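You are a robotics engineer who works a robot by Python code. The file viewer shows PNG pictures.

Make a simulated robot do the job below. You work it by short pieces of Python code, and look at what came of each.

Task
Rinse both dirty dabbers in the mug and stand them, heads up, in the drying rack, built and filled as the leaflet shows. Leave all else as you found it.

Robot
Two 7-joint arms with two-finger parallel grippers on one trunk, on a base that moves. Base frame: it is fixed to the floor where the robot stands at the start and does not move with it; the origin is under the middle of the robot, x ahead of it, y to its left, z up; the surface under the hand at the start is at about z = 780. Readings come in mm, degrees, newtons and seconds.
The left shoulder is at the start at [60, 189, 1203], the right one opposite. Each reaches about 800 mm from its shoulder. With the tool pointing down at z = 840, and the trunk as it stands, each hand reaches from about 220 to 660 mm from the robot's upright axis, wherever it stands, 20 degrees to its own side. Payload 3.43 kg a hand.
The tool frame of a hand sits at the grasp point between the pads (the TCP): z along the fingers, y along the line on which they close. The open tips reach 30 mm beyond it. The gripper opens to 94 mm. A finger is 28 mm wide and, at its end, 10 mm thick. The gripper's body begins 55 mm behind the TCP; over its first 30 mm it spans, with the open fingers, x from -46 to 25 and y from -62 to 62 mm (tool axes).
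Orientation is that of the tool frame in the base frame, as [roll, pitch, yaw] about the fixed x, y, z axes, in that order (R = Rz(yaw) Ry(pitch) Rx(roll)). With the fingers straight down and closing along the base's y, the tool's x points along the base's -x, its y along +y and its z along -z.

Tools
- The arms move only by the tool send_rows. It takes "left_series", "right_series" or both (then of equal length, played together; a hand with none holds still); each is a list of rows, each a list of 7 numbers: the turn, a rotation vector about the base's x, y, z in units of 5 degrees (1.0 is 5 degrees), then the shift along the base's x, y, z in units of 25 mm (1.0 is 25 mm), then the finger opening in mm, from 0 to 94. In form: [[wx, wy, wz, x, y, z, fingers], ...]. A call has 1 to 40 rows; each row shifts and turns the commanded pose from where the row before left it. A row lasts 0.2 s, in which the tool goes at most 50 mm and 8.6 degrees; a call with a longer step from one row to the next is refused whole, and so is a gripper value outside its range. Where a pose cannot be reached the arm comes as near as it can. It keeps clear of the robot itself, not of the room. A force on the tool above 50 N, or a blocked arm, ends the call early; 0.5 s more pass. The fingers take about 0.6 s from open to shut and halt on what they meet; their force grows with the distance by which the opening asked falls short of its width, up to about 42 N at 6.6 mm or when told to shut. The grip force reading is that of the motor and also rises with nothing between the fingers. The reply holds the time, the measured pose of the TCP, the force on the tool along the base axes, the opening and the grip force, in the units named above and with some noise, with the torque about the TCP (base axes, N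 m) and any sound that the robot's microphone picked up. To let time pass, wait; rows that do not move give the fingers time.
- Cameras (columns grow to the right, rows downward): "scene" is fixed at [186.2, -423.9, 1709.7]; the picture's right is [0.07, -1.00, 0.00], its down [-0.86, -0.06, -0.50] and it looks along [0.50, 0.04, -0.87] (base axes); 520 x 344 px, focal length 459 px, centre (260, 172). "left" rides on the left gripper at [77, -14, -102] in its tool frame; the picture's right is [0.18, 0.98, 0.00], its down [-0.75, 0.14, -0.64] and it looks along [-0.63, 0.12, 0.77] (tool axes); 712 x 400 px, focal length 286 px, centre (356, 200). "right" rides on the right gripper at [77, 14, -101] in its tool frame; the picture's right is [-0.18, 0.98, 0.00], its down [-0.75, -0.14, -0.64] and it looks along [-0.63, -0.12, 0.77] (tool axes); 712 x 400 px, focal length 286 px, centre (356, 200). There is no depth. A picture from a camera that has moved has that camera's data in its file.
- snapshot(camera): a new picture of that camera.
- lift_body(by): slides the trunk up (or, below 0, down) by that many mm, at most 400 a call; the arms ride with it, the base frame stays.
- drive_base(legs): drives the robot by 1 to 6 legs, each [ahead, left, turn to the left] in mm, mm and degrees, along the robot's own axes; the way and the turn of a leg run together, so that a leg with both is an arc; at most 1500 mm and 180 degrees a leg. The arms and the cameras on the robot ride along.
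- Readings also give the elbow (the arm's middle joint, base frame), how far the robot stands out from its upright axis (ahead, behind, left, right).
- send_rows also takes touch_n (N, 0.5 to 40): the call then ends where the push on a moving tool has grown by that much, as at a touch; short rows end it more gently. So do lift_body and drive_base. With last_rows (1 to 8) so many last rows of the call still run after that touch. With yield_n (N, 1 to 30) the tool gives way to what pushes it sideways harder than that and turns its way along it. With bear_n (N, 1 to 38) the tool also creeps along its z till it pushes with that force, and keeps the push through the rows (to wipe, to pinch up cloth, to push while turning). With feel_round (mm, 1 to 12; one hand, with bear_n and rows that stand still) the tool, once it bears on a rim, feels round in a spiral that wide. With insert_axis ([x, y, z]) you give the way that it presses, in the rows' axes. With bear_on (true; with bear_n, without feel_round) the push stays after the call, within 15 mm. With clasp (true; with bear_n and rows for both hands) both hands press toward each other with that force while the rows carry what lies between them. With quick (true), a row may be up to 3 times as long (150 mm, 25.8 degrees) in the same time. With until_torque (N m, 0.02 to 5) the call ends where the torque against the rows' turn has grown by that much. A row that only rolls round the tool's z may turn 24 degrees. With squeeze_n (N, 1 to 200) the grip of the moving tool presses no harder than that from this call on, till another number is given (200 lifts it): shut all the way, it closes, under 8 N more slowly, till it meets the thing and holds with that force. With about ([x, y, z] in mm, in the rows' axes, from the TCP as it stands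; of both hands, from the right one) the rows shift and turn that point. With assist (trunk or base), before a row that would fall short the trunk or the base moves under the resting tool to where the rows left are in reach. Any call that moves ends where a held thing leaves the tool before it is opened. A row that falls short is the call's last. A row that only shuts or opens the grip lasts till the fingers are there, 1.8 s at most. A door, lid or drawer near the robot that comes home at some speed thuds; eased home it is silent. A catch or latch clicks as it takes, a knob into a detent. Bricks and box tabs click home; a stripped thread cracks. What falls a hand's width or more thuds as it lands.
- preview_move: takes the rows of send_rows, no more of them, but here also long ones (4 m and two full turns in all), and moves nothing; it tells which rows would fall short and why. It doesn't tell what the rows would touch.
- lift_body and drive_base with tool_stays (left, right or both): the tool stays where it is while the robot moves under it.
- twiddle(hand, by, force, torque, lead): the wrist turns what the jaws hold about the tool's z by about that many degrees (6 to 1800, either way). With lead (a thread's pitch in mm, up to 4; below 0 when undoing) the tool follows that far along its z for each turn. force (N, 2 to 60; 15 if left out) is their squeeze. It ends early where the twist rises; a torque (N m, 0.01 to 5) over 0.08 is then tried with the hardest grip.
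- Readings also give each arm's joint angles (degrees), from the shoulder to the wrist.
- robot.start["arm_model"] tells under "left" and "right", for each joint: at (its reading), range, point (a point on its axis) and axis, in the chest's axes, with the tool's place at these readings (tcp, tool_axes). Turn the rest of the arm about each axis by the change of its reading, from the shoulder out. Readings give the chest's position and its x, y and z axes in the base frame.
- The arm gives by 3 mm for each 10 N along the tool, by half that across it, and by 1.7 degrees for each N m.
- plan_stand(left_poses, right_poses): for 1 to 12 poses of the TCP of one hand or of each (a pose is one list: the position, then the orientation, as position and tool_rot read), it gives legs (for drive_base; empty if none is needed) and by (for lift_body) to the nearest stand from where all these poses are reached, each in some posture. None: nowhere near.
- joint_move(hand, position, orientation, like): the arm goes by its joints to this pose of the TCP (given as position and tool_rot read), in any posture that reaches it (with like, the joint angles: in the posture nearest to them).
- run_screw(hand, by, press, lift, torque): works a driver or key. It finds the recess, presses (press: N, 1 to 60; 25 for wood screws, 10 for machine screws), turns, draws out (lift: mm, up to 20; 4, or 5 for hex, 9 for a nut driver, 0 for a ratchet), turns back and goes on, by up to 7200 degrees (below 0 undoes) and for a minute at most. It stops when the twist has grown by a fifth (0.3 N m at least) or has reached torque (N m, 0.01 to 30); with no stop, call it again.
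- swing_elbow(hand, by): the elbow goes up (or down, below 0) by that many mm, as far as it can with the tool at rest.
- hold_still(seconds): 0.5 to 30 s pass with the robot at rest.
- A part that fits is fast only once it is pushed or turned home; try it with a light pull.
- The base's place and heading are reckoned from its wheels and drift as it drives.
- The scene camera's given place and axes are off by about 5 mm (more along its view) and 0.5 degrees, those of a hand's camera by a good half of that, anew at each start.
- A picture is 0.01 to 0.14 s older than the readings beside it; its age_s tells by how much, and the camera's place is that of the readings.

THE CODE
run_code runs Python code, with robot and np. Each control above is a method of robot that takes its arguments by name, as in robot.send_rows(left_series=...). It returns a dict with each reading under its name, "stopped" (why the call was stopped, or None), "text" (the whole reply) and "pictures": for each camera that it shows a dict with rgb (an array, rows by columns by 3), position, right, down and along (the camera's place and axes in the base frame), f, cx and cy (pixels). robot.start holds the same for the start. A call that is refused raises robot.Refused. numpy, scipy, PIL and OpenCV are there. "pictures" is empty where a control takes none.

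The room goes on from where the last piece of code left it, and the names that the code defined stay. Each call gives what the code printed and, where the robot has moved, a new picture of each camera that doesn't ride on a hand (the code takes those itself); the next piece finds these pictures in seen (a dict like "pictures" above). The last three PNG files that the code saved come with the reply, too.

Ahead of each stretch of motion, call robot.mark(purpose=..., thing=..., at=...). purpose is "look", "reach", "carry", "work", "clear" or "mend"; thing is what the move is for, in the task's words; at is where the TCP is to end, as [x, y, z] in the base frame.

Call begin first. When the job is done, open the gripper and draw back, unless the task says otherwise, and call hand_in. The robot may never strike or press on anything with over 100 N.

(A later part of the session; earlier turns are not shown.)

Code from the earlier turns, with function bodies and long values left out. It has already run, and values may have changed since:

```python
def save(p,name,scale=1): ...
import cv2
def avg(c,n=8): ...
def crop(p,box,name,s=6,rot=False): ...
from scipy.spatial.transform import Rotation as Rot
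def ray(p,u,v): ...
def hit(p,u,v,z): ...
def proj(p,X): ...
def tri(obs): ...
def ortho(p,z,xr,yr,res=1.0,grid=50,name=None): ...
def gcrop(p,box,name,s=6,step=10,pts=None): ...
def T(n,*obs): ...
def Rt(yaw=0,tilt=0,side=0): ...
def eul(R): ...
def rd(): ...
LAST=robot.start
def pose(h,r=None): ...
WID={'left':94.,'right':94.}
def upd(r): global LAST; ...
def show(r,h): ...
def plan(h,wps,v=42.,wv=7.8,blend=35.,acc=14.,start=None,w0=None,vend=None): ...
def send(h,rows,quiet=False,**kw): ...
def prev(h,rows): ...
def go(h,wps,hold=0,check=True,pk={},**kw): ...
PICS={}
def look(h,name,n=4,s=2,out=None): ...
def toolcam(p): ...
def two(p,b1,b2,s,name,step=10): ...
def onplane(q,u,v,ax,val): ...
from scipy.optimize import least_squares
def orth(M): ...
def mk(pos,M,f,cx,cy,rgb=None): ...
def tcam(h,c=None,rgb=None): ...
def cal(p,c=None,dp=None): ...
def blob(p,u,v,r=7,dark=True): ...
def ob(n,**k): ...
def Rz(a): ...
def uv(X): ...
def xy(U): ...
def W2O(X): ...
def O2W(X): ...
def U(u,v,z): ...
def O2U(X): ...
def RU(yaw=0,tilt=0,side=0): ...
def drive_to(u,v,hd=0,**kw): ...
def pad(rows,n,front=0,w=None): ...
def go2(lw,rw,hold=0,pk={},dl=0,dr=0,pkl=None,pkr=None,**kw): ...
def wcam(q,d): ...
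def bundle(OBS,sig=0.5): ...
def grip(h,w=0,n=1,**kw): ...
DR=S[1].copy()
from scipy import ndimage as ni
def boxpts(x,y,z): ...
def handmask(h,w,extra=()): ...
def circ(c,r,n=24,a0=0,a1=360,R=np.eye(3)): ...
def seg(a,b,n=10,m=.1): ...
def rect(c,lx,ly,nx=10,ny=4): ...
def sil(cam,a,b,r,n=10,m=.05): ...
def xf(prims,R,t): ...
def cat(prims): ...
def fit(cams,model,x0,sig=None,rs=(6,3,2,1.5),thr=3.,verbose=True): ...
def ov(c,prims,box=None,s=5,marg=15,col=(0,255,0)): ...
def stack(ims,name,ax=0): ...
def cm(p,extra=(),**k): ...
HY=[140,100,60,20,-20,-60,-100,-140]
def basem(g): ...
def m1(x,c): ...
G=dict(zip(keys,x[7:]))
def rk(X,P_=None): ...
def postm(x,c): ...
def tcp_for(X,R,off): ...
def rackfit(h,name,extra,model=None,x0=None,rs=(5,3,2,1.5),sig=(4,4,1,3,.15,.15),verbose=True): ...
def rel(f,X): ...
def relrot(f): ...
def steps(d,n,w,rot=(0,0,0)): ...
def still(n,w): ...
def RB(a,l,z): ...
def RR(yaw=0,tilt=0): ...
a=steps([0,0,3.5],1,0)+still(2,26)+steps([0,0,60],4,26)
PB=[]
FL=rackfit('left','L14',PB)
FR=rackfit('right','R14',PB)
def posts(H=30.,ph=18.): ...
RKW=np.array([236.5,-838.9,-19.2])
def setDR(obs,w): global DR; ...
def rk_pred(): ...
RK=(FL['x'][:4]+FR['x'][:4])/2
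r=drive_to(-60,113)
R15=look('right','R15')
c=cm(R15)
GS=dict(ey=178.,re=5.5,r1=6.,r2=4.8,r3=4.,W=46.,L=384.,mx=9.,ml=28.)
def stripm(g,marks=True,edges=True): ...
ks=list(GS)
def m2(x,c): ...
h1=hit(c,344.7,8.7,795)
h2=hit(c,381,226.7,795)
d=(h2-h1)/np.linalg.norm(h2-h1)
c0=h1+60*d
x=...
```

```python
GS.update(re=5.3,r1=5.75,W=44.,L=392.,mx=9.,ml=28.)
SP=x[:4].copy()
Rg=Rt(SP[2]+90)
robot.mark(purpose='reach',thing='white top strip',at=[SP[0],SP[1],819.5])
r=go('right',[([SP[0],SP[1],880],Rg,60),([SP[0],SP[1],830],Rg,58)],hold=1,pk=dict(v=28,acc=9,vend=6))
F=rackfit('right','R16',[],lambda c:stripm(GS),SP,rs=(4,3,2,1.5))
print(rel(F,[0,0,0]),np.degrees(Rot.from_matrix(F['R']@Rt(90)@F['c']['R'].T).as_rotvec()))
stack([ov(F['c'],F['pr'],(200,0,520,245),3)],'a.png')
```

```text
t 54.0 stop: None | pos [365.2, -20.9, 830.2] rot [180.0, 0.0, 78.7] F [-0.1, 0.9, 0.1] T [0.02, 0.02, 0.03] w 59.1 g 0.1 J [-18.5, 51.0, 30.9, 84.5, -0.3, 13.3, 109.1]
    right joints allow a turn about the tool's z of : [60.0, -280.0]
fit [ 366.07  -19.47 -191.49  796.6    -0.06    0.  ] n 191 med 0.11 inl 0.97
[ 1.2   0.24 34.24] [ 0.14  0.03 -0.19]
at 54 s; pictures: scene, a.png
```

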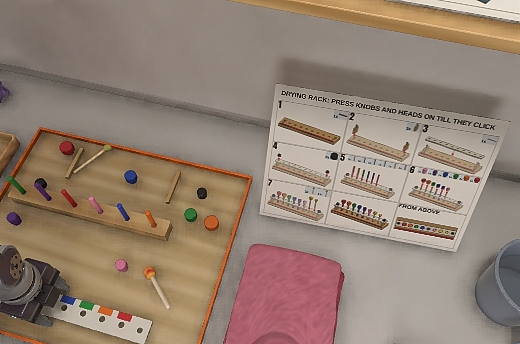

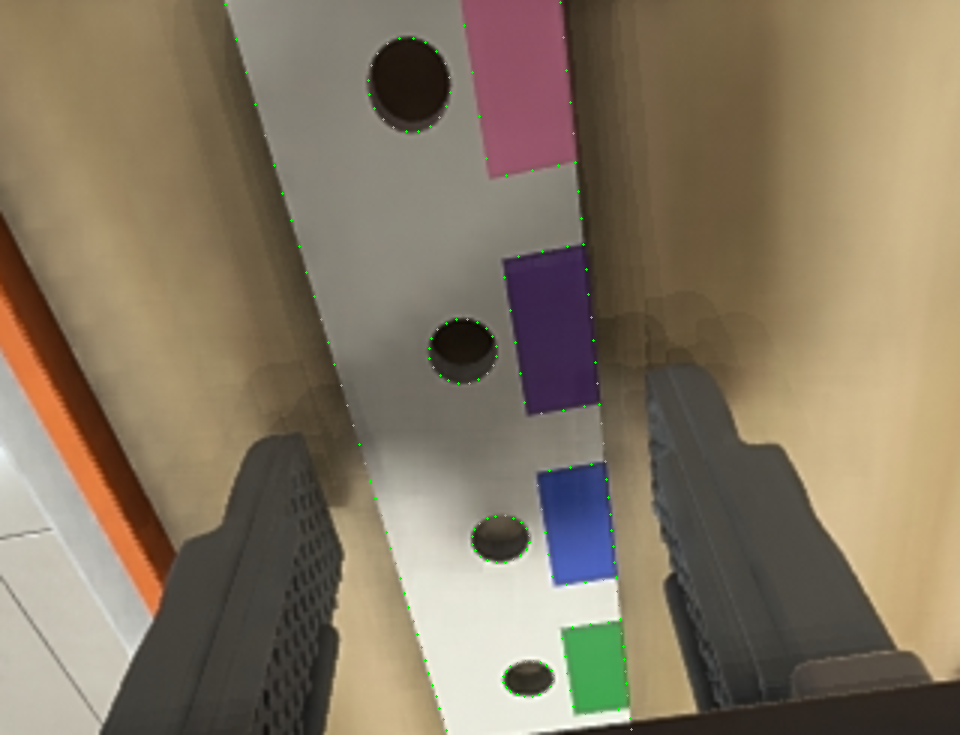

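```python
d=F['c']['R']@np.array([1.2,0.2,11.])
r=send('right',steps(d,3,58,rot=(0,0,-.19)),touch_n=4)
F=rackfit('right','R17',[],lambda c:stripm(GS),SP,rs=(4,3,2,1.5));print(rel(F,[0,0,0]))
r=grip('right',0)
robot.mark(purpose='carry',thing='white top strip',at=RB(440,-60,950).tolist())
r=send('right',steps([0,0,8],1,0)+steps([0,0,32],2,0)+still(1,0))
def held_strip(name,x0=(0,0,23.3),sig=(3,1,3,1,2,1)):
    p=PICS[name];t=tcam('right',rgb=p['rgb']);t['mask']=handmask('right',p['w'])
    def m(x,c): return xf(stripm(GS),Rot.from_euler('xyz',x[3:],degrees=True).as_matrix()@Rt(90).T,x[:3])
    x=fit([t],m,np.r_[x0,0,0,0],sig=sig,rs=(4,3,2,1.5))
    return dict(x=x,t=x[:3],R=Rot.from_euler('xyz',x[3:],degrees=True).as_matrix()@Rt(90).T,c=t,pr=m(x,t))
look('right','R18',out='tmp.jpg');HS=held_strip('R18')
stack([ov(HS['c'],HS['pr'],(200,0,520,245),3)],'a.png')
```

```text
t 55.1 stop: None | pos [365.1, -19.5, 818.4] rot [179.9, 0.2, 78.3] F [-1.3, -0.5, 0.1] T [0.01, -0.01, 0.01] w 59.1 g 0.0 J [-18.6, 53.1, 30.9, 83.0, -0.4, 12.9, 109.9]
    right joints allow a turn about the tool's z of : [60.0, -280.0]
fit [ 365.94  -19.55 -191.4   795.1     0.09    0.04] n 172 med 0.14 inl 0.97
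[ 0.26  0.41 22.97]
t 56.1 stop: None | pos [366.7, -21.6, 817.5] rot [-179.9, 0.1, 78.2] F [0.0, 0.0, 0.1] T [0.16, -0.06, 0.04] w 43.2 g 42.2 J [-18.5, 53.1, 30.9, 82.9, -0.3, 13.1, 109.7]
    left_mean force : [0.04, 0.32, -0.05]
    right_mean force : [-0.31, 0.14, 0.07]
    right joints allow a turn about the tool's z of : [60.0, -280.0]
t 57.2 stop: None | pos [363.8, -19.5, 858.9] rot [-179.9, 0.2, 78.2] F [0.8, 0.1, -0.9] T [0.03, -0.03, 0.0] w 43.2 g 42.1 J [-18.7, 46.2, 30.5, 87.7, -0.4, 15.7, 109.9]
    right joints allow a turn about the tool's z of : [60.0, -280.0]
fit [ 0.83  0.08 22.81 -0.49  0.18 -0.28] n 133 med 0.15 inl 0.95
at 57 s; pictures: scene, a.png
```

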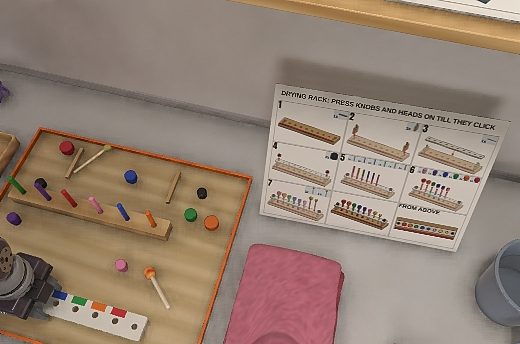

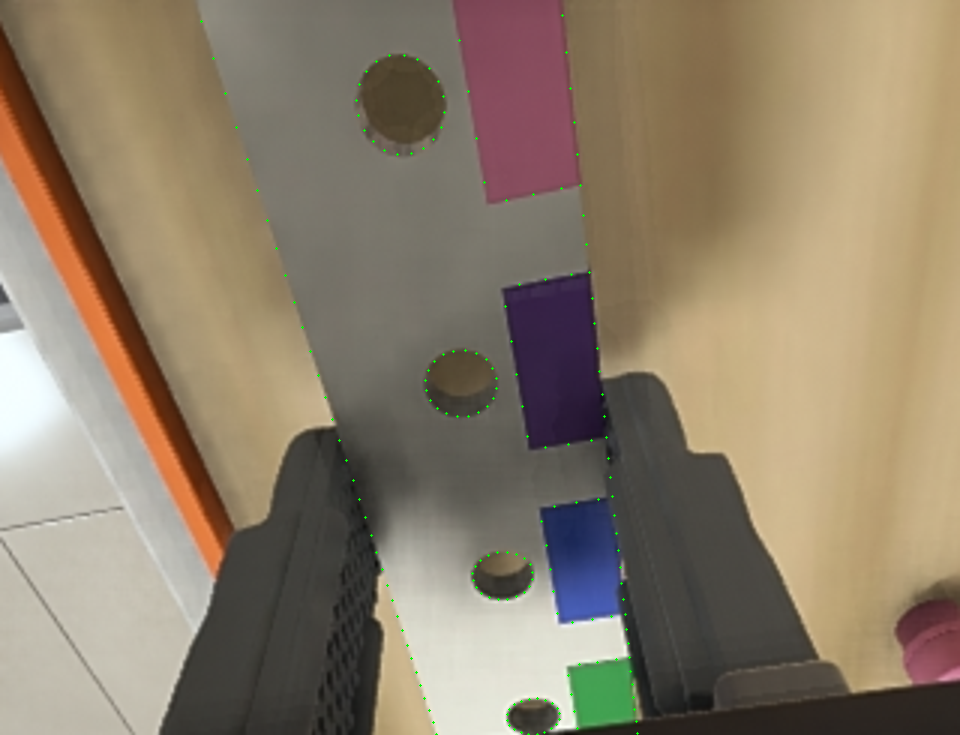

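```python
def camat(h,tcp,R):
    t=tcam(h);return mk(tcp+R@t['position'],R@np.array([t['right'],t['down'],t['along']]).T,286.2,356,200)
mk94=handmask('left',94)
for x_,y_,z_,yw,tl_ in [(-70,190,125,-30,0),(-70,170,150,-30,0),(-50,170,160,-30,0),(-70,170,150,-30,20),(-90,150,130,-35,25),(-80,170,140,-40,25),(-100,130,120,-30,30),(-110,120,130,-25,30)]:
    c=camat('left',np.array([x_,y_,z_],float),Rt(yw,tl_));o=[]
    for P_ in([0,178,55],[0,-178,55]):
        q=proj(c,P_);ok=0<q[0]<712 and 0<q[1]<400
        o+=[np.round(q),ok and not mk94[int(q[1]),int(q[0])],round(np.linalg.norm(c['position']-P_))]
    print(x_,y_,z_,yw,tl_,np.round(c['position']),o)
```

```text
-70 190 125 -30 0 [-143.  219.  225.] [array([367., 205.]), True, 226, array([ 46., 288.]), True, 455]
-70 170 150 -30 0 [-143.  199.  250.] [array([389., 179.]), True, 243, array([ 78., 264.]), False, 448]
-50 170 160 -30 0 [-123.  199.  260.] [array([382., 153.]), True, 240, array([ 68., 246.]), False, 446]
-70 170 150 -30 20 [-169.  213.  217.] [array([400., 133.]), True, 237, array([107., 190.]), False, 456]
-90 150 130 -35 25 [-189.  205.  188.] [array([443., 150.]), False, 233, array([158., 202.]), False, 447]
-80 170 140 -40 25 [-174.  233.  198.] [array([422., 135.]), True, 232, array([170., 202.]), False, 469]
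-100 130 120 -30 30 [-208.  178.  168.] [array([465., 159.]), False, 236, array([152., 185.]), False, 428]
-110 120 130 -25 30 [-222.  159.  178.] [array([465., 156.]), False, 254, array([142., 172.]), True, 421]
at 57 s; pictures: none, as the robot has not moved
```

```python
dm=ni.distance_transform_edt(~handmask('left',10));best=[]
for x_ in(-130,-110,-90,-70):
 for y_ in(130,150,170):
  for z_ in(125,150,175):
   for yw in(-50,-40,-30,-20):
    for tl_ in(0,10,20):
     c=camat('left',np.array([x_,y_,z_],float),Rt(yw,tl_));q=proj(c,[[0,178,55],[0,-178,55]])
     if (q>10).all() and (q[:,0]<700).all() and (q[:,1]<390).all():
        best.append((min(dm[int(v),int(u)] for u,v in q)-tl_*.8-.1*z_,x_,y_,z_,yw,tl_,np.round(q).tolist()))
best.sort(reverse=True);print(best[:3])
_,x_,y_,z_,yw,tl_,_=best[0]
rc=Rz(-9)@np.array([x_,y_,0])+[441,-60,0];OBSV=(rc[0],rc[1],801+z_,yw-9,tl_);print(OBSV)
p,R=pose('right')
robot.mark(purpose='carry',thing='white top strip',at=RB(441,-60,950).tolist())
r=go2([(RB(400,300,970),None,30),(RB(OBSV[0],OBSV[1]+20,975),RR(OBSV[3],OBSV[4]),10)],[(RB(428,-65,945),RR(-88),0),(RB(435,-62,952),RR(0),0),(RB(441,-60,952),RR(81),0)],dl=22,pkr=dict(wv=8.2))
```

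```text
[(np.float64(25.981089431852205), -70, 130, 175, -30, 20, [[449.0, 100.0], [139.0, 168.0]]), (np.float64(17.25971404805462), -70, 130, 150, -30, 20, [[452.0, 123.0], [130.0, 186.0]]), (np.float64(14.541648597857254), -90, 130, 175, -30, 20, [[451.0, 118.0], [154.0, 178.0]])]
(np.float64(392.1982966135704), np.float64(79.34989683018406), 976, -39, 20)
t 64.2 stop: None | pos [363.5, 149.5, 975.5] rot [179.9, 20.2, 130.4] F [-1.0, 0.1, -0.1] T [-0.02, 0.03, -0.01] w 9.7 g 0.1 J [-9.2, -8.8, 72.2, 92.2, 56.4, 11.6, -83.9]
    left joints allow a turn about the tool's z of : [110.0, -340.0]
    right joints allow a turn about the tool's z of : [230.0, -110.0]
t 64.2 stop: None | pos [382.6, -12.5, 952.2] rot [179.8, -0.4, -109.8] F [0.3, 0.1, -0.1] T [0.01, -0.03, 0.0] w 43.2 g 41.7 J [-19.4, 34.4, 26.7, 90.9, -0.6, 28.4, -61.1]
    left joints allow a turn about the tool's z of : [110.0, -340.0]
    right joints allow a turn about the tool's z of : [230.0, -110.0]
at 64 s; pictures: scene
```

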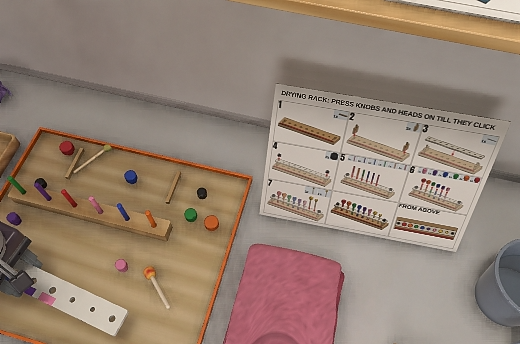

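```python
r=drive_to(-55,-720)
RK=rk_pred()
L19=look('left','L19');R19=look('right','R19')
```

```text
drive None t 68.8 [ -54.98 -731.31    0.  ] -0.7572761400155592 {} w 9.7 43.2
at 69 s; pictures: scene, L19.png, R19.png
```

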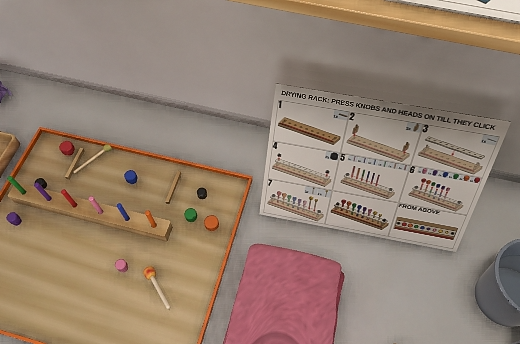

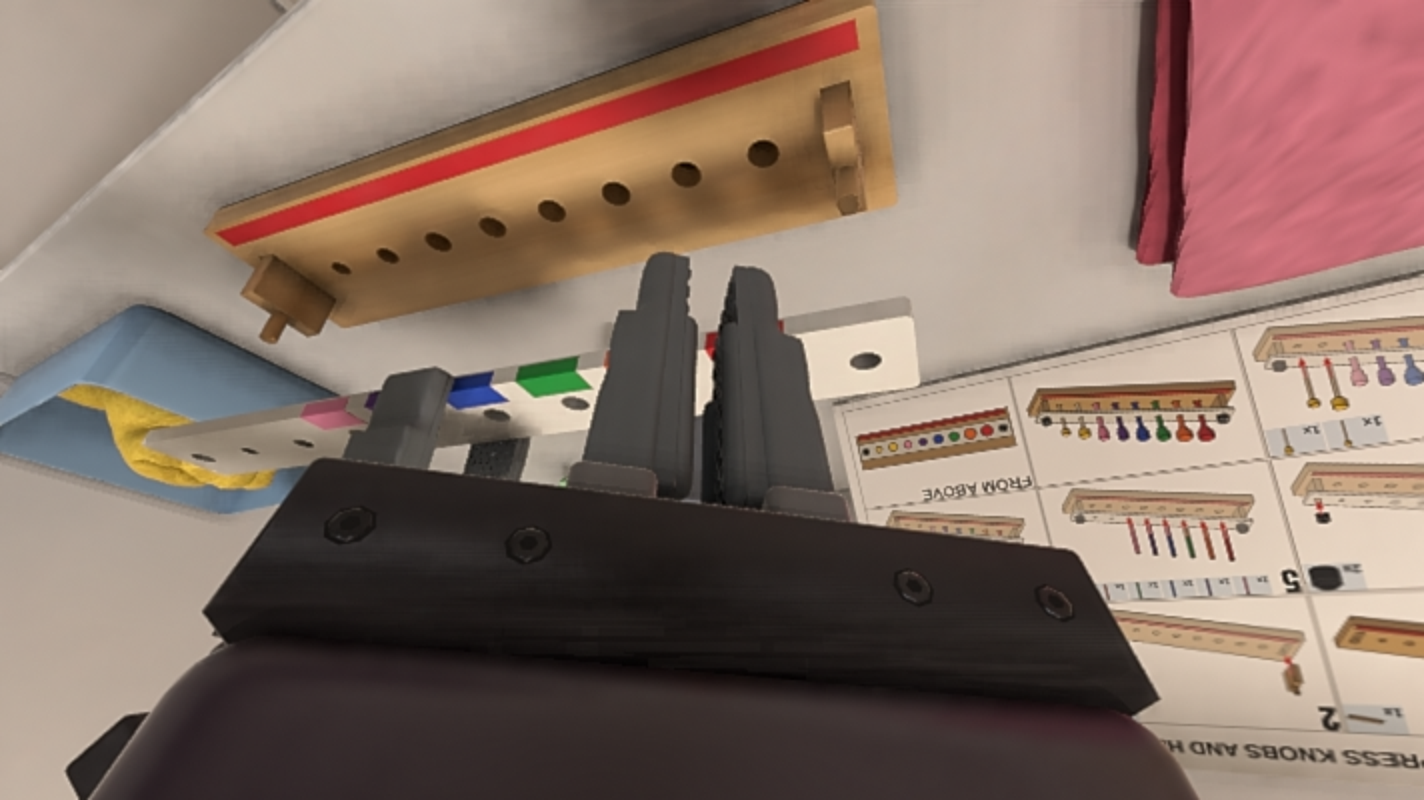

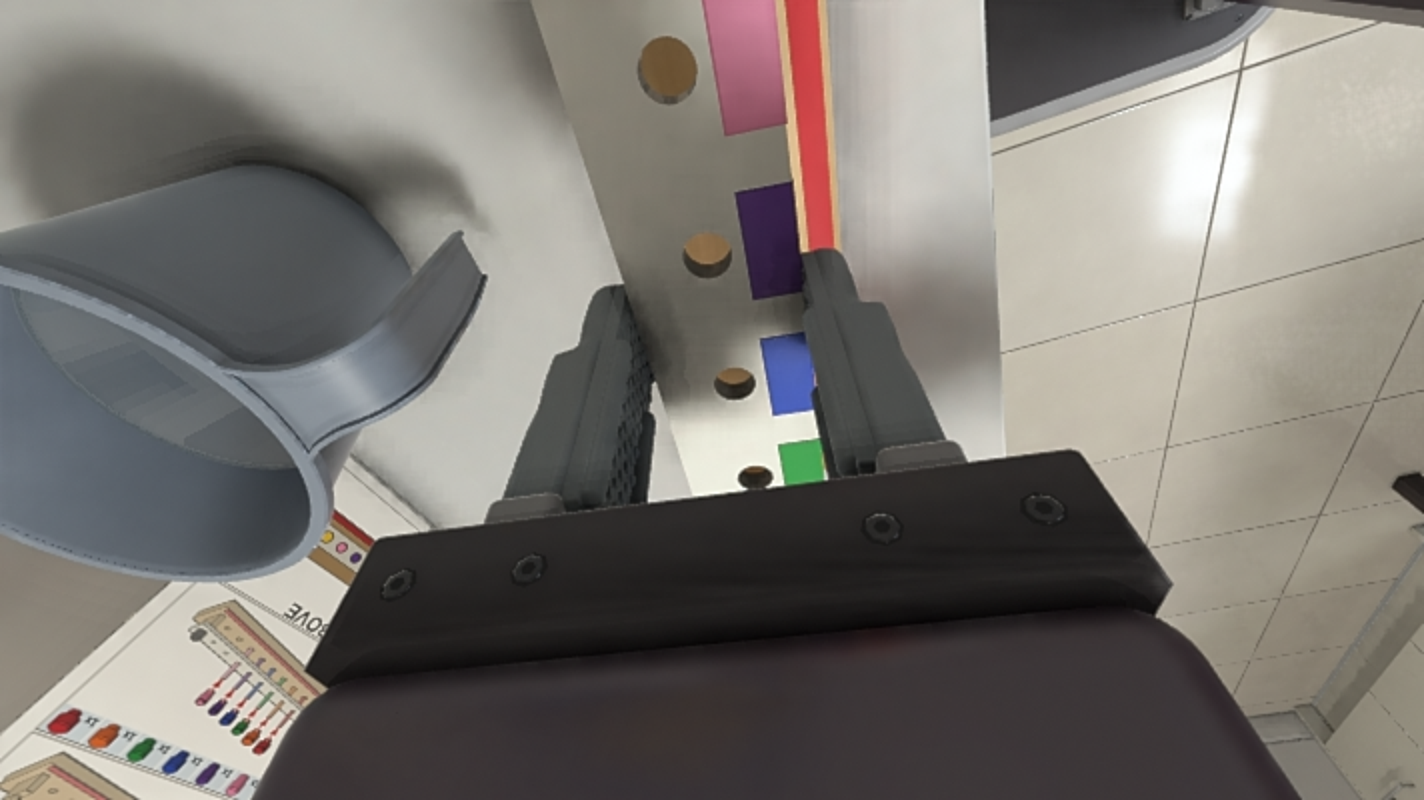

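```python
def basem2(g=None,st=(-46,-34,190),slots=False,holes=range(8)):
    g=G
    pr=[circ([0,y,0],g['r1'] if i<6 else (g['r2'] if i==6 else g['r3']),20) for i,y in enumerate(HY) if i in holes]
    pr+=rect([0,0,0],g['W'],g['L'],12,50)[:3]
    pr+=rect([(st[0]+st[1])/2,0,0],st[1]-st[0],2*st[2],4,50)
    return pr
def pose6(x): return Rot.from_euler('xyz',[x[4],x[5],x[2]],degrees=True).as_matrix(),np.array([x[0],x[1],x[3]])
cL=cm(L19)
a_=hit(cL,381.5,76.7,801.3);b_=hit(cL,170.7,134.5,801.3);d=(a_-b_)/np.linalg.norm(a_-b_);c0=a_-140*d
print(np.linalg.norm(a_-b_),c0,RK)
def m3(x,c): return xf(basem2(st=x[6:9]),*pose6(x))
x=fit([cL],m3,[c0[0],c0[1],np.degrees(np.arctan2(d[1],d[0]))-90,801.3,0,0,-46,-34,190],sig=[4,4,1,3,.2,.2,3,3,3],rs=(3,2,1.5,1.5))
RK=x[:4].copy();STR=x[6:9].copy();setDR(RK,RKW);print(DR);XB=x[:6].copy()
HS=held_strip('R19');cR=cal(R19)
Rs=cR['R']@HS['R'];ts=cR['tcp']+cR['R']@HS['t'];e=eul(Rs);x0=[ts[0],ts[1],e[2],ts[2],e[0],e[1]];print(np.array(x0))
def m4(x,c): return xf(stripm(GS),*pose6(x))
xs=fit([cL],m4,x0,sig=[2,2,.3,2,.3,.3],rs=(4,3,2,1.5))
stack([ov(cL,m3(x,cL)+m4(xs,cL)+xf(posts(),*pose6(x)),(60,0,480,250),3)],'a.png')
```

```text
281.7817831806841 [ 228.93 -853.38  801.3 ] [ 233.42 -842.29  -19.28  801.3 ]
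fit [ 228.5  -853.17  -19.82  802.13   -0.11    0.03  -47.08  -35.12  189.98] n 330 med 0.09 inl 1.0
[  1.09 -11.76  -0.62]
fit [ 0.77  0.07 22.87 -0.36  0.19 -0.21] n 135 med 0.13 inl 0.96
[ 229.67 -852.65  -20.14  928.65   -0.67    0.51]
fit [ 230.02 -852.83  -20.07  928.9    -0.76   -0.06] n 218 med 0.13 inl 0.92
at 69 s; pictures: a.png
```

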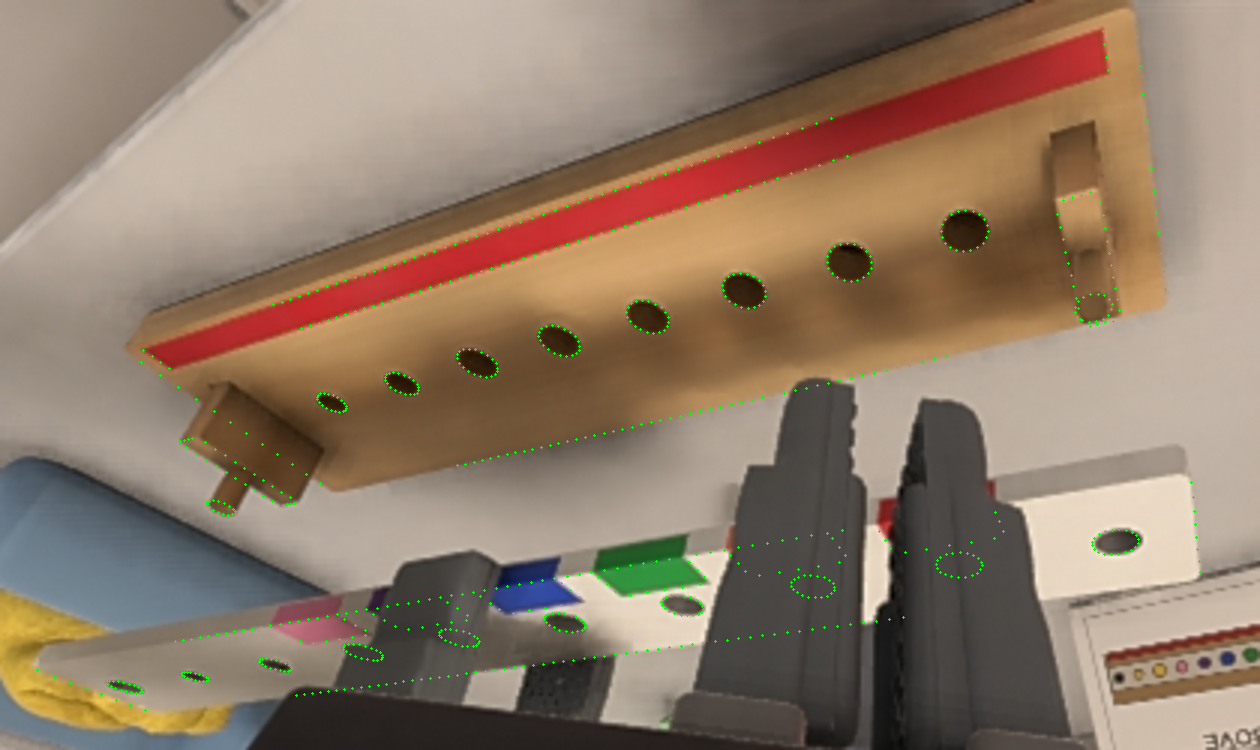

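```python
STR=np.array([-47,-35,190.])
def strip_state(n):
    global XB,XS
    pL=look('left','L%d'%n,out='tmp.jpg');pR=look('right','R%d'%n,out='tmp.jpg')
    cL=cm(pL);cR=cal(pR);HS=held_strip('R%d'%n)
    Rs=cR['R']@HS['R'];ts=cR['tcp']+cR['R']@HS['t'];e=eul(Rs);x0=[ts[0],ts[1],e[2],ts[2],e[0],e[1]]
    xs=fit([cL],m4,x0,sig=[2,2,.3,2,.3,.3],rs=(4,3,2,1.5))
    mb=lambda x,c: xf(basem2(st=STR),*pose6(x))
    cb=dict(cL);m=np.zeros((400,712),np.uint8);Rr,tt=pose6(xs)
    cv2.fillConvexPoly(m,cv2.convexHull(np.round(proj(cL,boxpts((-24,24),(-198,198),(-10,1))@Rr.T+tt)).astype(np.int32)),1);cb['mask']=cL['mask']|(m>0)
    xb=fit([cb],mb,XB,sig=[1,1,.1,1,.1,.1],rs=(3,2,1.5))
    Rb,tb=pose6(xb)
    for nm,z in(('left cam',xs),('right cam',x0)):
        Rr,tt=pose6(z);print(nm,[Rb.T@(Rr@[0,y,0]+tt-tb) for y in(178,0,-178)],eul(Rb.T@Rr))
    XS=xs;XB=xb
    return cL,xs,xb,x0
Rs,ts=pose6((xs+np.array(x0))/2);Rb,tb=pose6(XB);Rb=Rz(XB[2])
dR=Rb@Rs.T;p,R=pose('right');tgt=tb+[0,0,59.5]
newR=dR@R;newp=tgt+dR@(p-ts)
robot.mark(purpose='carry',thing='white top strip',at=(newp-[0,0,21]).tolist())
r=go('right',[(newp+[0,0,25],newR,0),(newp,newR,0)],hold=2,pk=dict(v=22,acc=8,vend=5))
cL,xs,xb,x0=strip_state(20)
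pr=m4(xs,cL)+xf(posts(),*pose6(xb))
stack([ov(cL,pr,(380,60,470,140),8),ov(cL,pr,(100,135,190,215),8)],'a.png',1)
```

```text
t 70.6 stop: None | pos [227.0, -853.3, 884.9] rot [180.0, 0.1, -110.3] F [-0.1, 0.4, -0.4] T [-0.01, 0.0, 0.01] w 43.2 g 41.9 J [-19.1, 43.5, 29.6, 86.1, 0.6, 20.8, -62.6]
    left_mean force : [0.01, 0.4, 0.37]
    right_mean force : [-0.06, 0.04, -1.12]
    right joints allow a turn about the tool's z of : [230.0, -110.0]
fit [ 0.74  0.06 22.9  -0.23  0.19 -0.21] n 135 med 0.13 inl 0.96
fit [ 227.93 -853.16  -19.97  862.15   -0.04   -0.11] n 291 med 0.16 inl 0.93
fit [ 228.39 -853.23  -19.83  802.05   -0.13    0.15] n 283 med 0.1 inl 0.98
left cam [array([ -0.18, 177.77,  60.38]), array([-0.61, -0.22, 60.1 ]), array([  -1.04, -178.22,   59.82])] [ 0.09 -0.26 -0.14]
right cam [array([ -0.63, 177.3 ,  60.  ]), array([-1.43, -0.7 , 59.57]), array([  -2.23, -178.69,   59.13])] [ 0.14  0.16 -0.26]
at 71 s; pictures: scene, a.png
```

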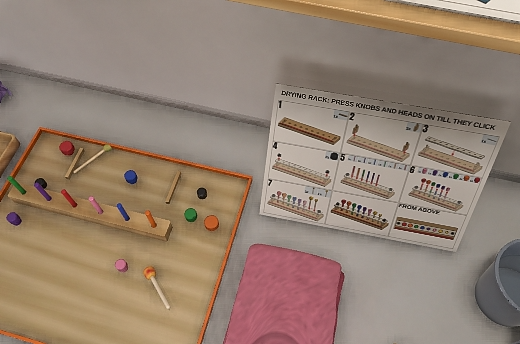

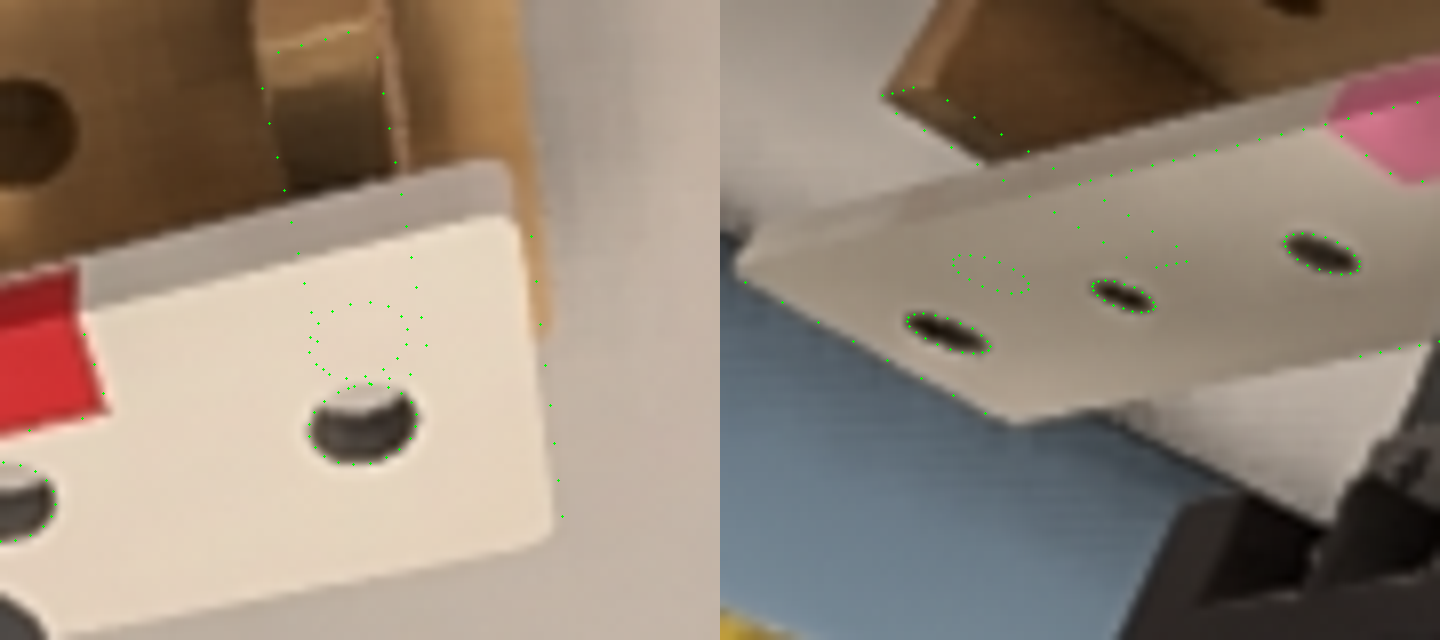

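```python
def rightcheck(n):
    HS=held_strip('R%d'%n);cR=cm(PICS['R%d'%n],[boxpts((-60,75),(-23.5,23.5),(22,32))])
    Rs=cR['R']@HS['R'];ts=cR['tcp']+cR['R']@HS['t']
    mb=lambda x,c: xf(rect([0,0,0],100,396,4,160)+rect([-41,0,0],12,380,4,160),*pose6(x))
    xb=fit([cR],mb,XB,sig=[2,.01,.3,2,.1,.2],rs=(4,3,2,1.5));Rb,tb=pose6(xb)
    print([Rb.T@(Rs@[0,y,0]+ts-tb) for y in(178,0,-178)]);return cR,mb(xb,cR)
cR,pr=rightcheck(20)
for nm,s,F_ in(('L14',1,FL),('R14',-1,FR)):
    mp=lambda x,c: xf([circ([x[0],s*178+x[1],48],x[2],20)]+rect([x[0]*.7,s*178+x[1]*.7,x[3]],45.6,11.6),F_['R'],F_['t'])
    fit([F_['c']],mp,[0,0,4.9,30],sig=[1,1,.3,.5],rs=(2,1.5,1.5),thr=2)
stack([ov(cR,pr,(200,0,520,245),3)],'a.png')
```

```text
fit [ 0.74  0.06 22.9  -0.23  0.19 -0.21] n 135 med 0.13 inl 0.96
fit [ 227.46 -853.23  -19.87  800.95   -0.11    0.08] n 209 med 0.1 inl 1.0
[array([  0.22, 177.63,  61.04]), array([-0.48, -0.36, 60.66]), array([  -1.19, -178.36,   60.29])]
fit [-0.27  0.24  4.96 28.48] n 46 med 0.18 inl 0.85
fit [ 0.1   0.43  4.73 30.13] n 48 med 0.22 inl 0.88
at 71 s; pictures: a.png
```

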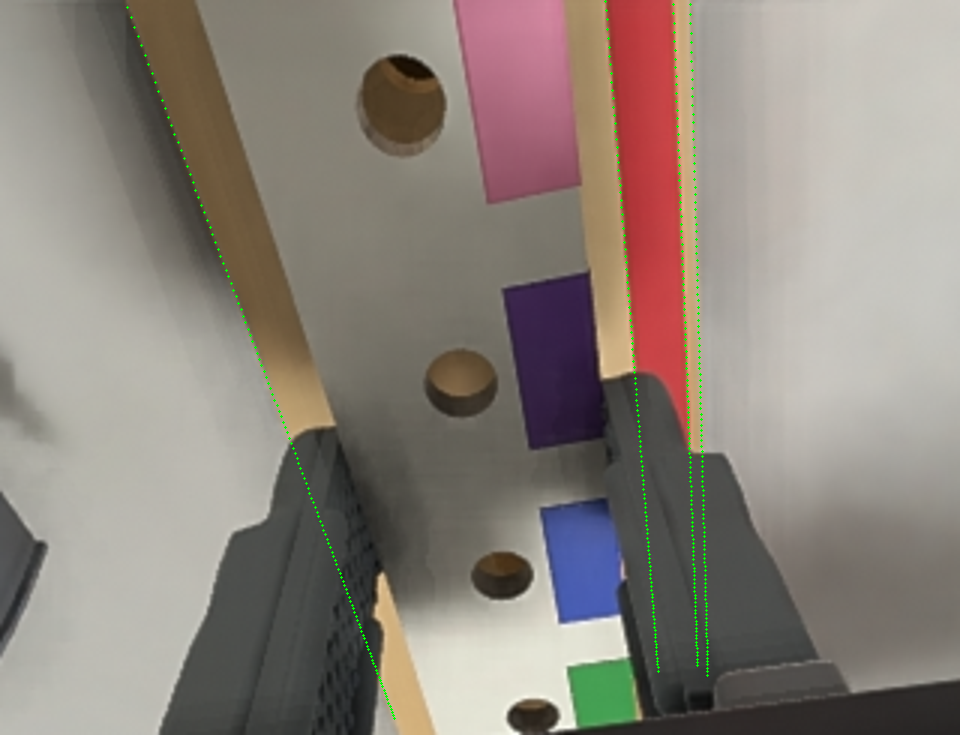

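```python
d=Rz(XB[2])@np.array([.45,.55,-2.3])
r=send('right',steps(d,1,0,rot=(0,0,.24))+still(2,0))
cL,xs,xb,x0=strip_state(21);_=rightcheck(21)
```

```text
t 71.3 stop: None | pos [229.2, -851.8, 882.6] rot [179.8, 0.3, -109.7] F [-0.6, -0.5, -0.8] T [0.0, 0.01, 0.01] w 43.2 g 42.7 J [-19.2, 44.0, 29.5, 85.6, 0.6, 20.9, -63.0]
    left_mean force : [0.22, 0.43, 0.0]
    right_mean force : [-0.2, -0.2, -1.15]
    right joints allow a turn about the tool's z of : [230.0, -110.0]
fit [ 0.76  0.06 22.87 -0.3   0.19 -0.21] n 135 med 0.12 inl 0.96
fit [ 229.01 -852.02  -19.45  859.99   -0.05    0.05] n 290 med 0.18 inl 0.93
fit [ 228.37 -853.26  -19.8   801.99   -0.12    0.18] n 284 med 0.11 inl 0.98
left cam [array([ -1.09, 179.25,  58.23]), array([ 0.  ,  1.26, 58.01]), array([   1.09, -176.74,   57.78])] [ 0.07 -0.14  0.35]
right cam [array([ -0.81, 179.28,  58.28]), array([ 0.03,  1.28, 57.61]), array([   0.88, -176.72,   56.95])] [0.21 0.28 0.27]
fit [ 0.76  0.06 22.87 -0.3   0.19 -0.21] n 135 med 0.12 inl 0.96
fit [ 228.29 -853.26  -19.82  801.04   -0.09    0.12] n 206 med 0.09 inl 1.0
[array([ -0.74, 179.34,  59.12]), array([ 0.17,  1.34, 58.56]), array([   1.08, -176.65,   58.01])]
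at 71 s; pictures: scene
```

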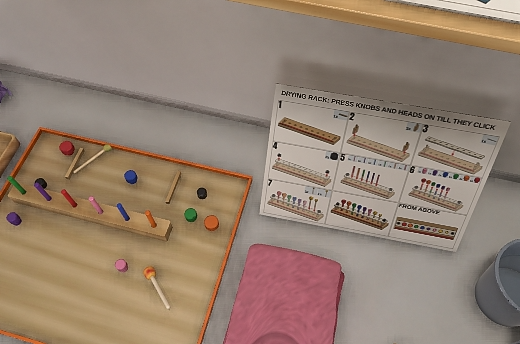

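```python
d=Rz(XB[2])@np.array([-.1,-.8,-1.2])
r=send('right',steps(d,1,0,rot=(0,0,-.18))+still(2,0))
cL,xs,xb,x0=strip_state(22);_=rightcheck(22)
```

```text
t 72.0 stop: None | pos [229.5, -853.7, 881.9] rot [179.8, 0.3, -109.7] F [0.4, 0.1, -0.4] T [0.02, 0.04, 0.01] w 43.2 g 41.8 J [-19.1, 44.1, 29.6, 85.5, 0.6, 20.8, -63.1]
    left_mean force : [-0.08, 0.21, 0.28]
    right_mean force : [0.45, 0.43, -0.95]
    right joints allow a turn about the tool's z of : [230.0, -110.0]
fit [ 0.75  0.06 22.88 -0.29  0.19 -0.22] n 135 med 0.12 inl 0.97
fit [ 228.98 -853.18  -19.48  858.82   -0.08   -0.09] n 289 med 0.14 inl 0.93
fit [ 228.38 -853.28  -19.8   802.07   -0.11    0.2 ] n 282 med 0.11 inl 0.97
left cam [array([ -0.67, 178.19,  56.87]), array([ 0.34,  0.19, 56.76]), array([   1.35, -177.8 ,   56.65])] [ 0.04 -0.29  0.33]
right cam [array([ -0.36, 178.02,  57.79]), array([ 0.24,  0.02, 57.09]), array([   0.84, -177.98,   56.39])] [0.23 0.25 0.19]
fit [ 0.75  0.06 22.88 -0.29  0.19 -0.22] n 135 med 0.12 inl 0.97
fit [ 228.28 -853.28  -19.86  801.79    0.07    0.12] n 206 med 0.09 inl 1.0
[array([ -0.37, 178.23,  57.52]), array([ 0.41,  0.23, 57.36]), array([   1.19, -177.77,   57.21])]
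at 72 s; pictures: scene
```

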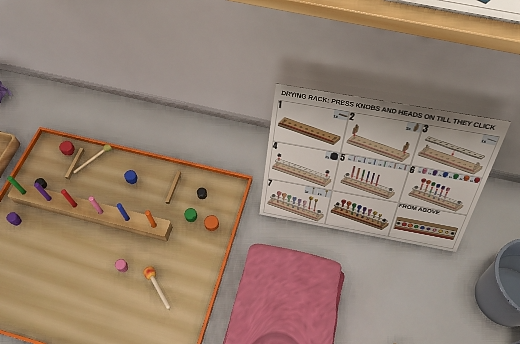

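```python
d=Rz(XB[2])@np.array([-.45,0,-.3])
r=send('right',steps(d,1,0,rot=(0,0,-.2))+still(1,0)+steps([0,0,-21],14,0),touch_n=4)
cL,xs,xb,x0=strip_state(23);_=rightcheck(23)
pr=m4(xs,cL)+xf(posts(),*pose6(xb))
stack([ov(cL,pr,(380,50,470,130),6),ov(cL,pr,(100,125,190,205),6)],'a.png',1)
```

```text
t 75.8 stop: stopped in row 16 (right hand): the force on the tool changed by as much as was asked; the commanded pose now lies on the row's line, as far along as the tool got | pos [228.5, -852.5, 862.7] rot [179.9, 0.2, -109.7] F [-0.3, -1.0, -0.9] T [0.14, -0.02, 0.01] w 43.2 g 42.1 J [-19.1, 47.0, 30.1, 83.7, 0.4, 19.2, -62.8]
    right joints allow a turn about the tool's z of : [230.0, -110.0]
    stopped in row 16 (right hand) : the force on the tool changed by as much as was asked; the commanded pose now lies on the row's line, as far along as the tool got
fit [ 0.69  0.03 22.98 -0.18  0.08 -0.22] n 135 med 0.12 inl 0.95
fit [ 228.07 -853.1   -19.53  840.1    -0.13   -0.18] n 336 med 0.17 inl 0.89
fit [ 228.58 -853.3   -19.85  801.68   -0.2     0.17] n 161 med 0.09 inl 0.9
left cam [array([ -1.66, 177.88,  38.61]), array([-0.67, -0.12, 38.41]), array([   0.33, -178.12,   38.22])] [ 0.06 -0.36  0.32]
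right cam [array([ -1.98, 177.54,  38.94]), array([-1.01, -0.46, 38.12]), array([  -0.03, -178.45,   37.3 ])] [0.26 0.1  0.31]
fit [ 0.69  0.03 22.98 -0.18  0.08 -0.22] n 135 med 0.12 inl 0.95
fit [ 227.96 -853.3   -19.76  801.41   -0.01    0.23] n 189 med 0.09 inl 1.0
[array([ -1.13, 177.88,  38.63]), array([-0.46, -0.12, 38.4 ]), array([   0.21, -178.12,   38.18])]
at 76 s; pictures: scene, a.png
```

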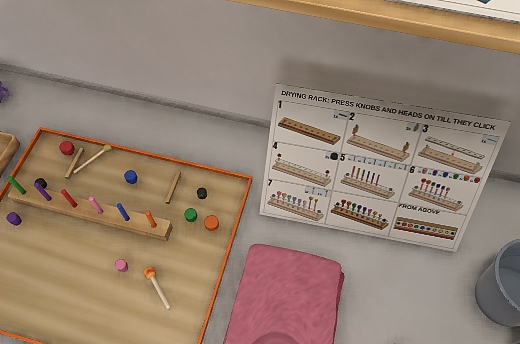

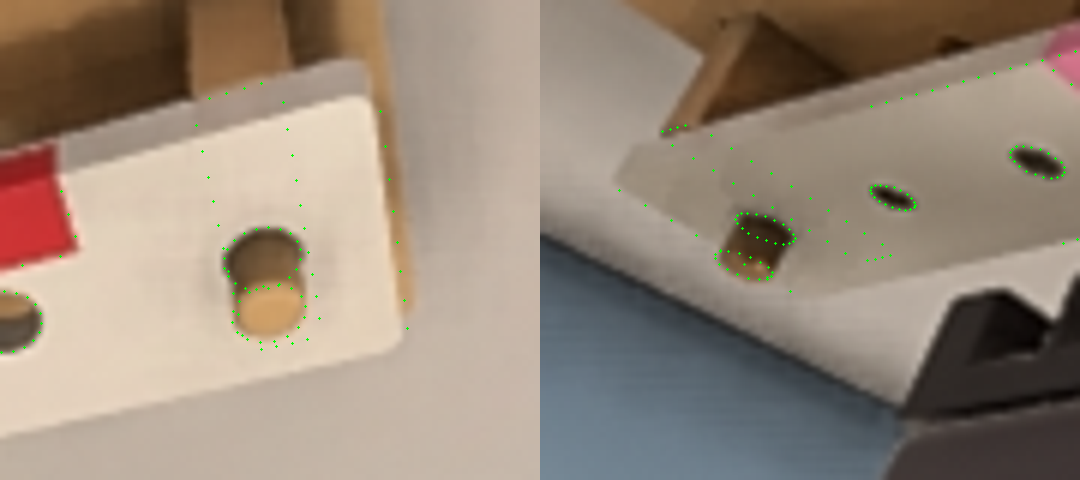

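```python
RK=XB[:4].copy();setDR(RK,RKW)
robot.mark(purpose='clear',thing='white top strip',at=RB(450,-176,950).tolist())
p,R=pose('right')
a=still(2,60);b=plan('right',[(p+[0,0,50],None,60),(RB(445,-110,950),RR(45),45),(RB(450,-176,950),RR(0),36)],w0=60,acc=10)
l=plan('left',[(RB(450,178,950),RR(0),36)])
a=a+b;r=upd(robot.send_rows(right_series=a,left_series=pad(l,len(a),2,10)));WID['left']=WID['right']=36;show(r,'left');show(r,'right')
L24=look('left','L24',out='tmp.jpg');R24=look('right','R24')
cR=cm(R19)
rim=[(0,132),(30,141),(60,152),(90,168),(115,186),(140,207),(157,228),(166,252),(162,271),(145,283),(120,290),(90,290),(60,286),(30,279),(0,270)]
for z in (890,900,910,920,930):
    P_=np.array([O2U(hit(cR,u,v,z)) for u,v in rim]);s=least_squares(lambda x:np.linalg.norm(P_[:,:2]-x[:2],axis=1)-x[2],[612,-800,60]);print(z,s.x,np.std(s.fun))
bot=[(105,84),(125,81.5),(150,85),(175,98),(195,117),(205,135)]
P_=np.array([O2U(hit(cR,u,v,782)) for u,v in bot]);s=least_squares(lambda x:np.linalg.norm(P_[:,:2]-x[:2],axis=1)-x[2],[612,-800,50]);print(s.x)
```

```text
t 80.0 stop: None | pos [284.7, -627.0, 948.6] rot [-179.9, 0.0, 168.5] F [0.2, -0.1, -0.2] T [0.02, 0.01, -0.01] w 36.2 g 0.1 J [-1.9, 45.2, 3.4, 109.5, 0.1, 21.8, 1.6]
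    left joints allow a turn about the tool's z of : [170.0, -170.0]
    right joints allow a turn about the tool's z of : [170.0, -170.0]
t 80.0 stop: None | pos [213.6, -974.5, 949.6] rot [-179.9, 0.3, 168.3] F [0.3, 0.2, 0.0] T [-0.03, 0.0, -0.01] w 36.3 g 0.0 J [-1.4, 31.6, 29.1, 93.9, -0.1, 25.2, 1.8]
    left joints allow a turn about the tool's z of : [170.0, -170.0]
    right joints allow a turn about the tool's z of : [170.0, -170.0]
890 [ 660.43 -787.62   91.77] 1.5595644428342428
900 [ 642.73 -791.73   86.28] 1.466301943785372
910 [ 625.02 -795.84   80.8 ] 1.3730394447363963
920 [ 607.32 -799.94   75.31] 1.2797769456878216
930 [ 589.62 -804.05   69.82] 1.186514446639333
[ 611.07 -798.68   55.87]
at 80 s; pictures: scene, R24.png
```

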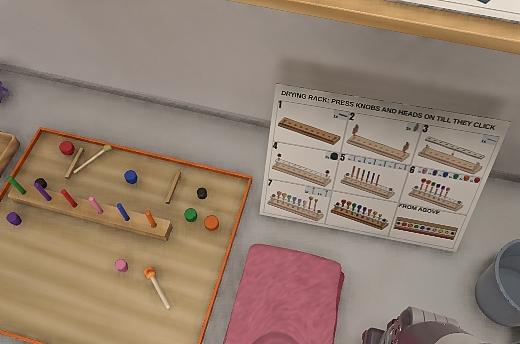

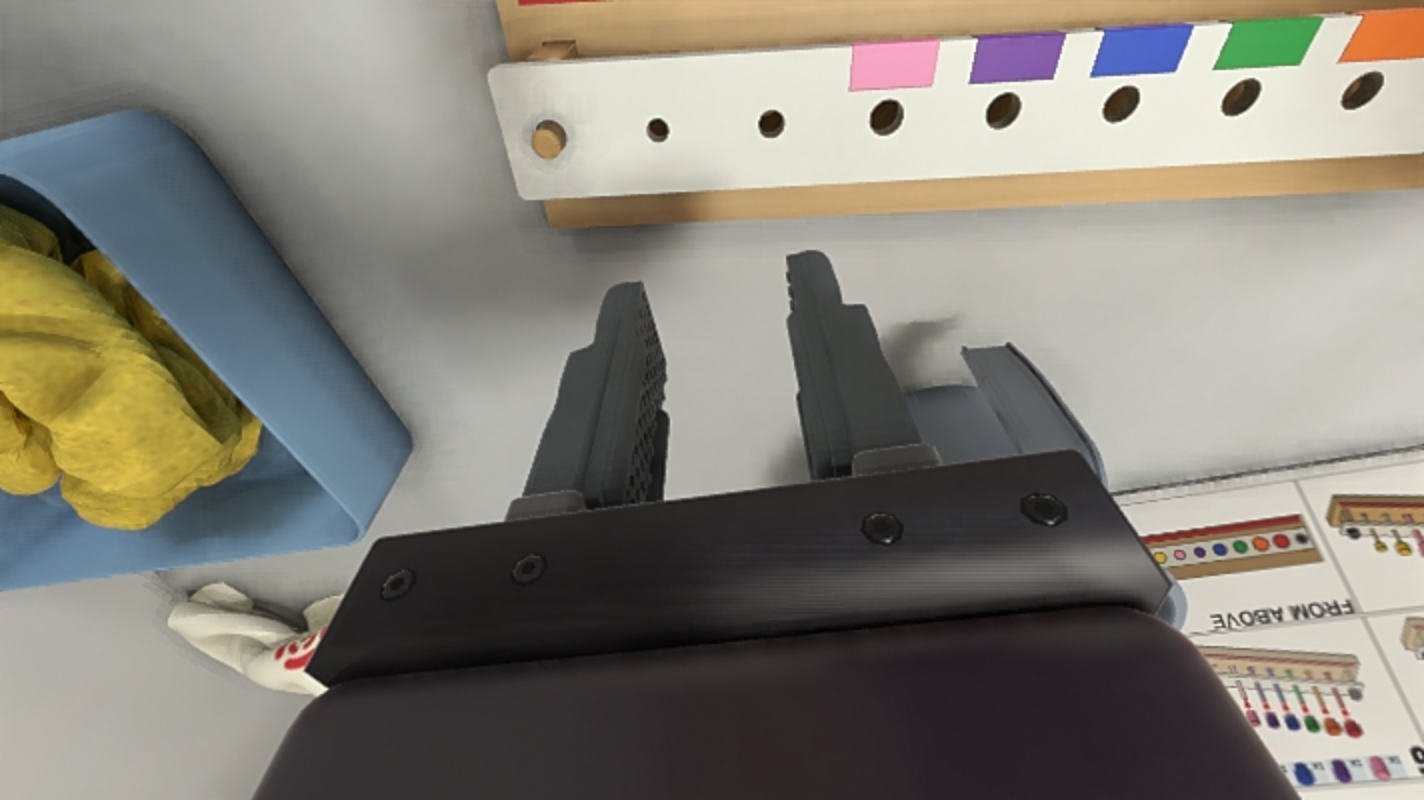

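```python
MUG=np.array([611.,-799,918])
robot.mark(purpose='reach',thing='black knobs',at=U(603,208,825).tolist())
r=drive_to(130,30)
r=go2([(U(604,208,925),RU(0),36)],[(U(668,-146.5,900),RU(0),36)],hold=1,pk=dict(v=35,acc=12,vend=9))
L25=look('left','L25',out='tmp.jpg');R25=look('right','R25',out='tmp.jpg')
def cyl(c,top,r,H,n=20,silh=True):
    top=np.asarray(top,float);pr=[circ(top,r,n)]
    if silh: pr+=sil(c,top,top-[0,0,H],r,5,.15)
    return pr
cL=cm(L25);cR=cm(R25)
stack([ov(cL,cyl(cL,U(602.5,208,803.6),10.5,15)+cyl(cL,U(565.3,220.7,881.8),5.5,60),(270,0,430,170),5),ov(cR,cyl(cR,U(671,-146.5,803.6),10.5,15),(270,0,430,170),5)],'a.png',1)
```

```text
drive None t 84.4 [139.45  33.67   0.  ] -1.0874997262469197 {} w 36.2 36.3
t 85.9 stop: None | pos [635.2, 73.7, 923.0] rot [-179.9, -0.2, 168.5] F [0.1, -1.2, -0.4] T [0.0, 0.01, 0.02] w 36.2 g 0.1 J [-1.1, 50.2, 3.7, 104.8, 0.2, 21.3, 1.5]
    left joints allow a turn about the tool's z of : [170.0, -170.0]
    right joints allow a turn about the tool's z of : [170.0, -170.0]
t 85.9 stop: None | pos [628.1, -288.2, 900.6] rot [179.9, 0.1, 168.4] F [0.0, 0.4, 0.7] T [-0.01, 0.02, 0.0] w 36.3 g 0.1 J [-1.7, 52.7, 21.5, 71.0, 0.1, 34.7, 0.9]
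    left joints allow a turn about the tool's z of : [170.0, -170.0]
    right joints allow a turn about the tool's z of : [170.0, -170.0]
at 86 s; pictures: scene, a.png
```

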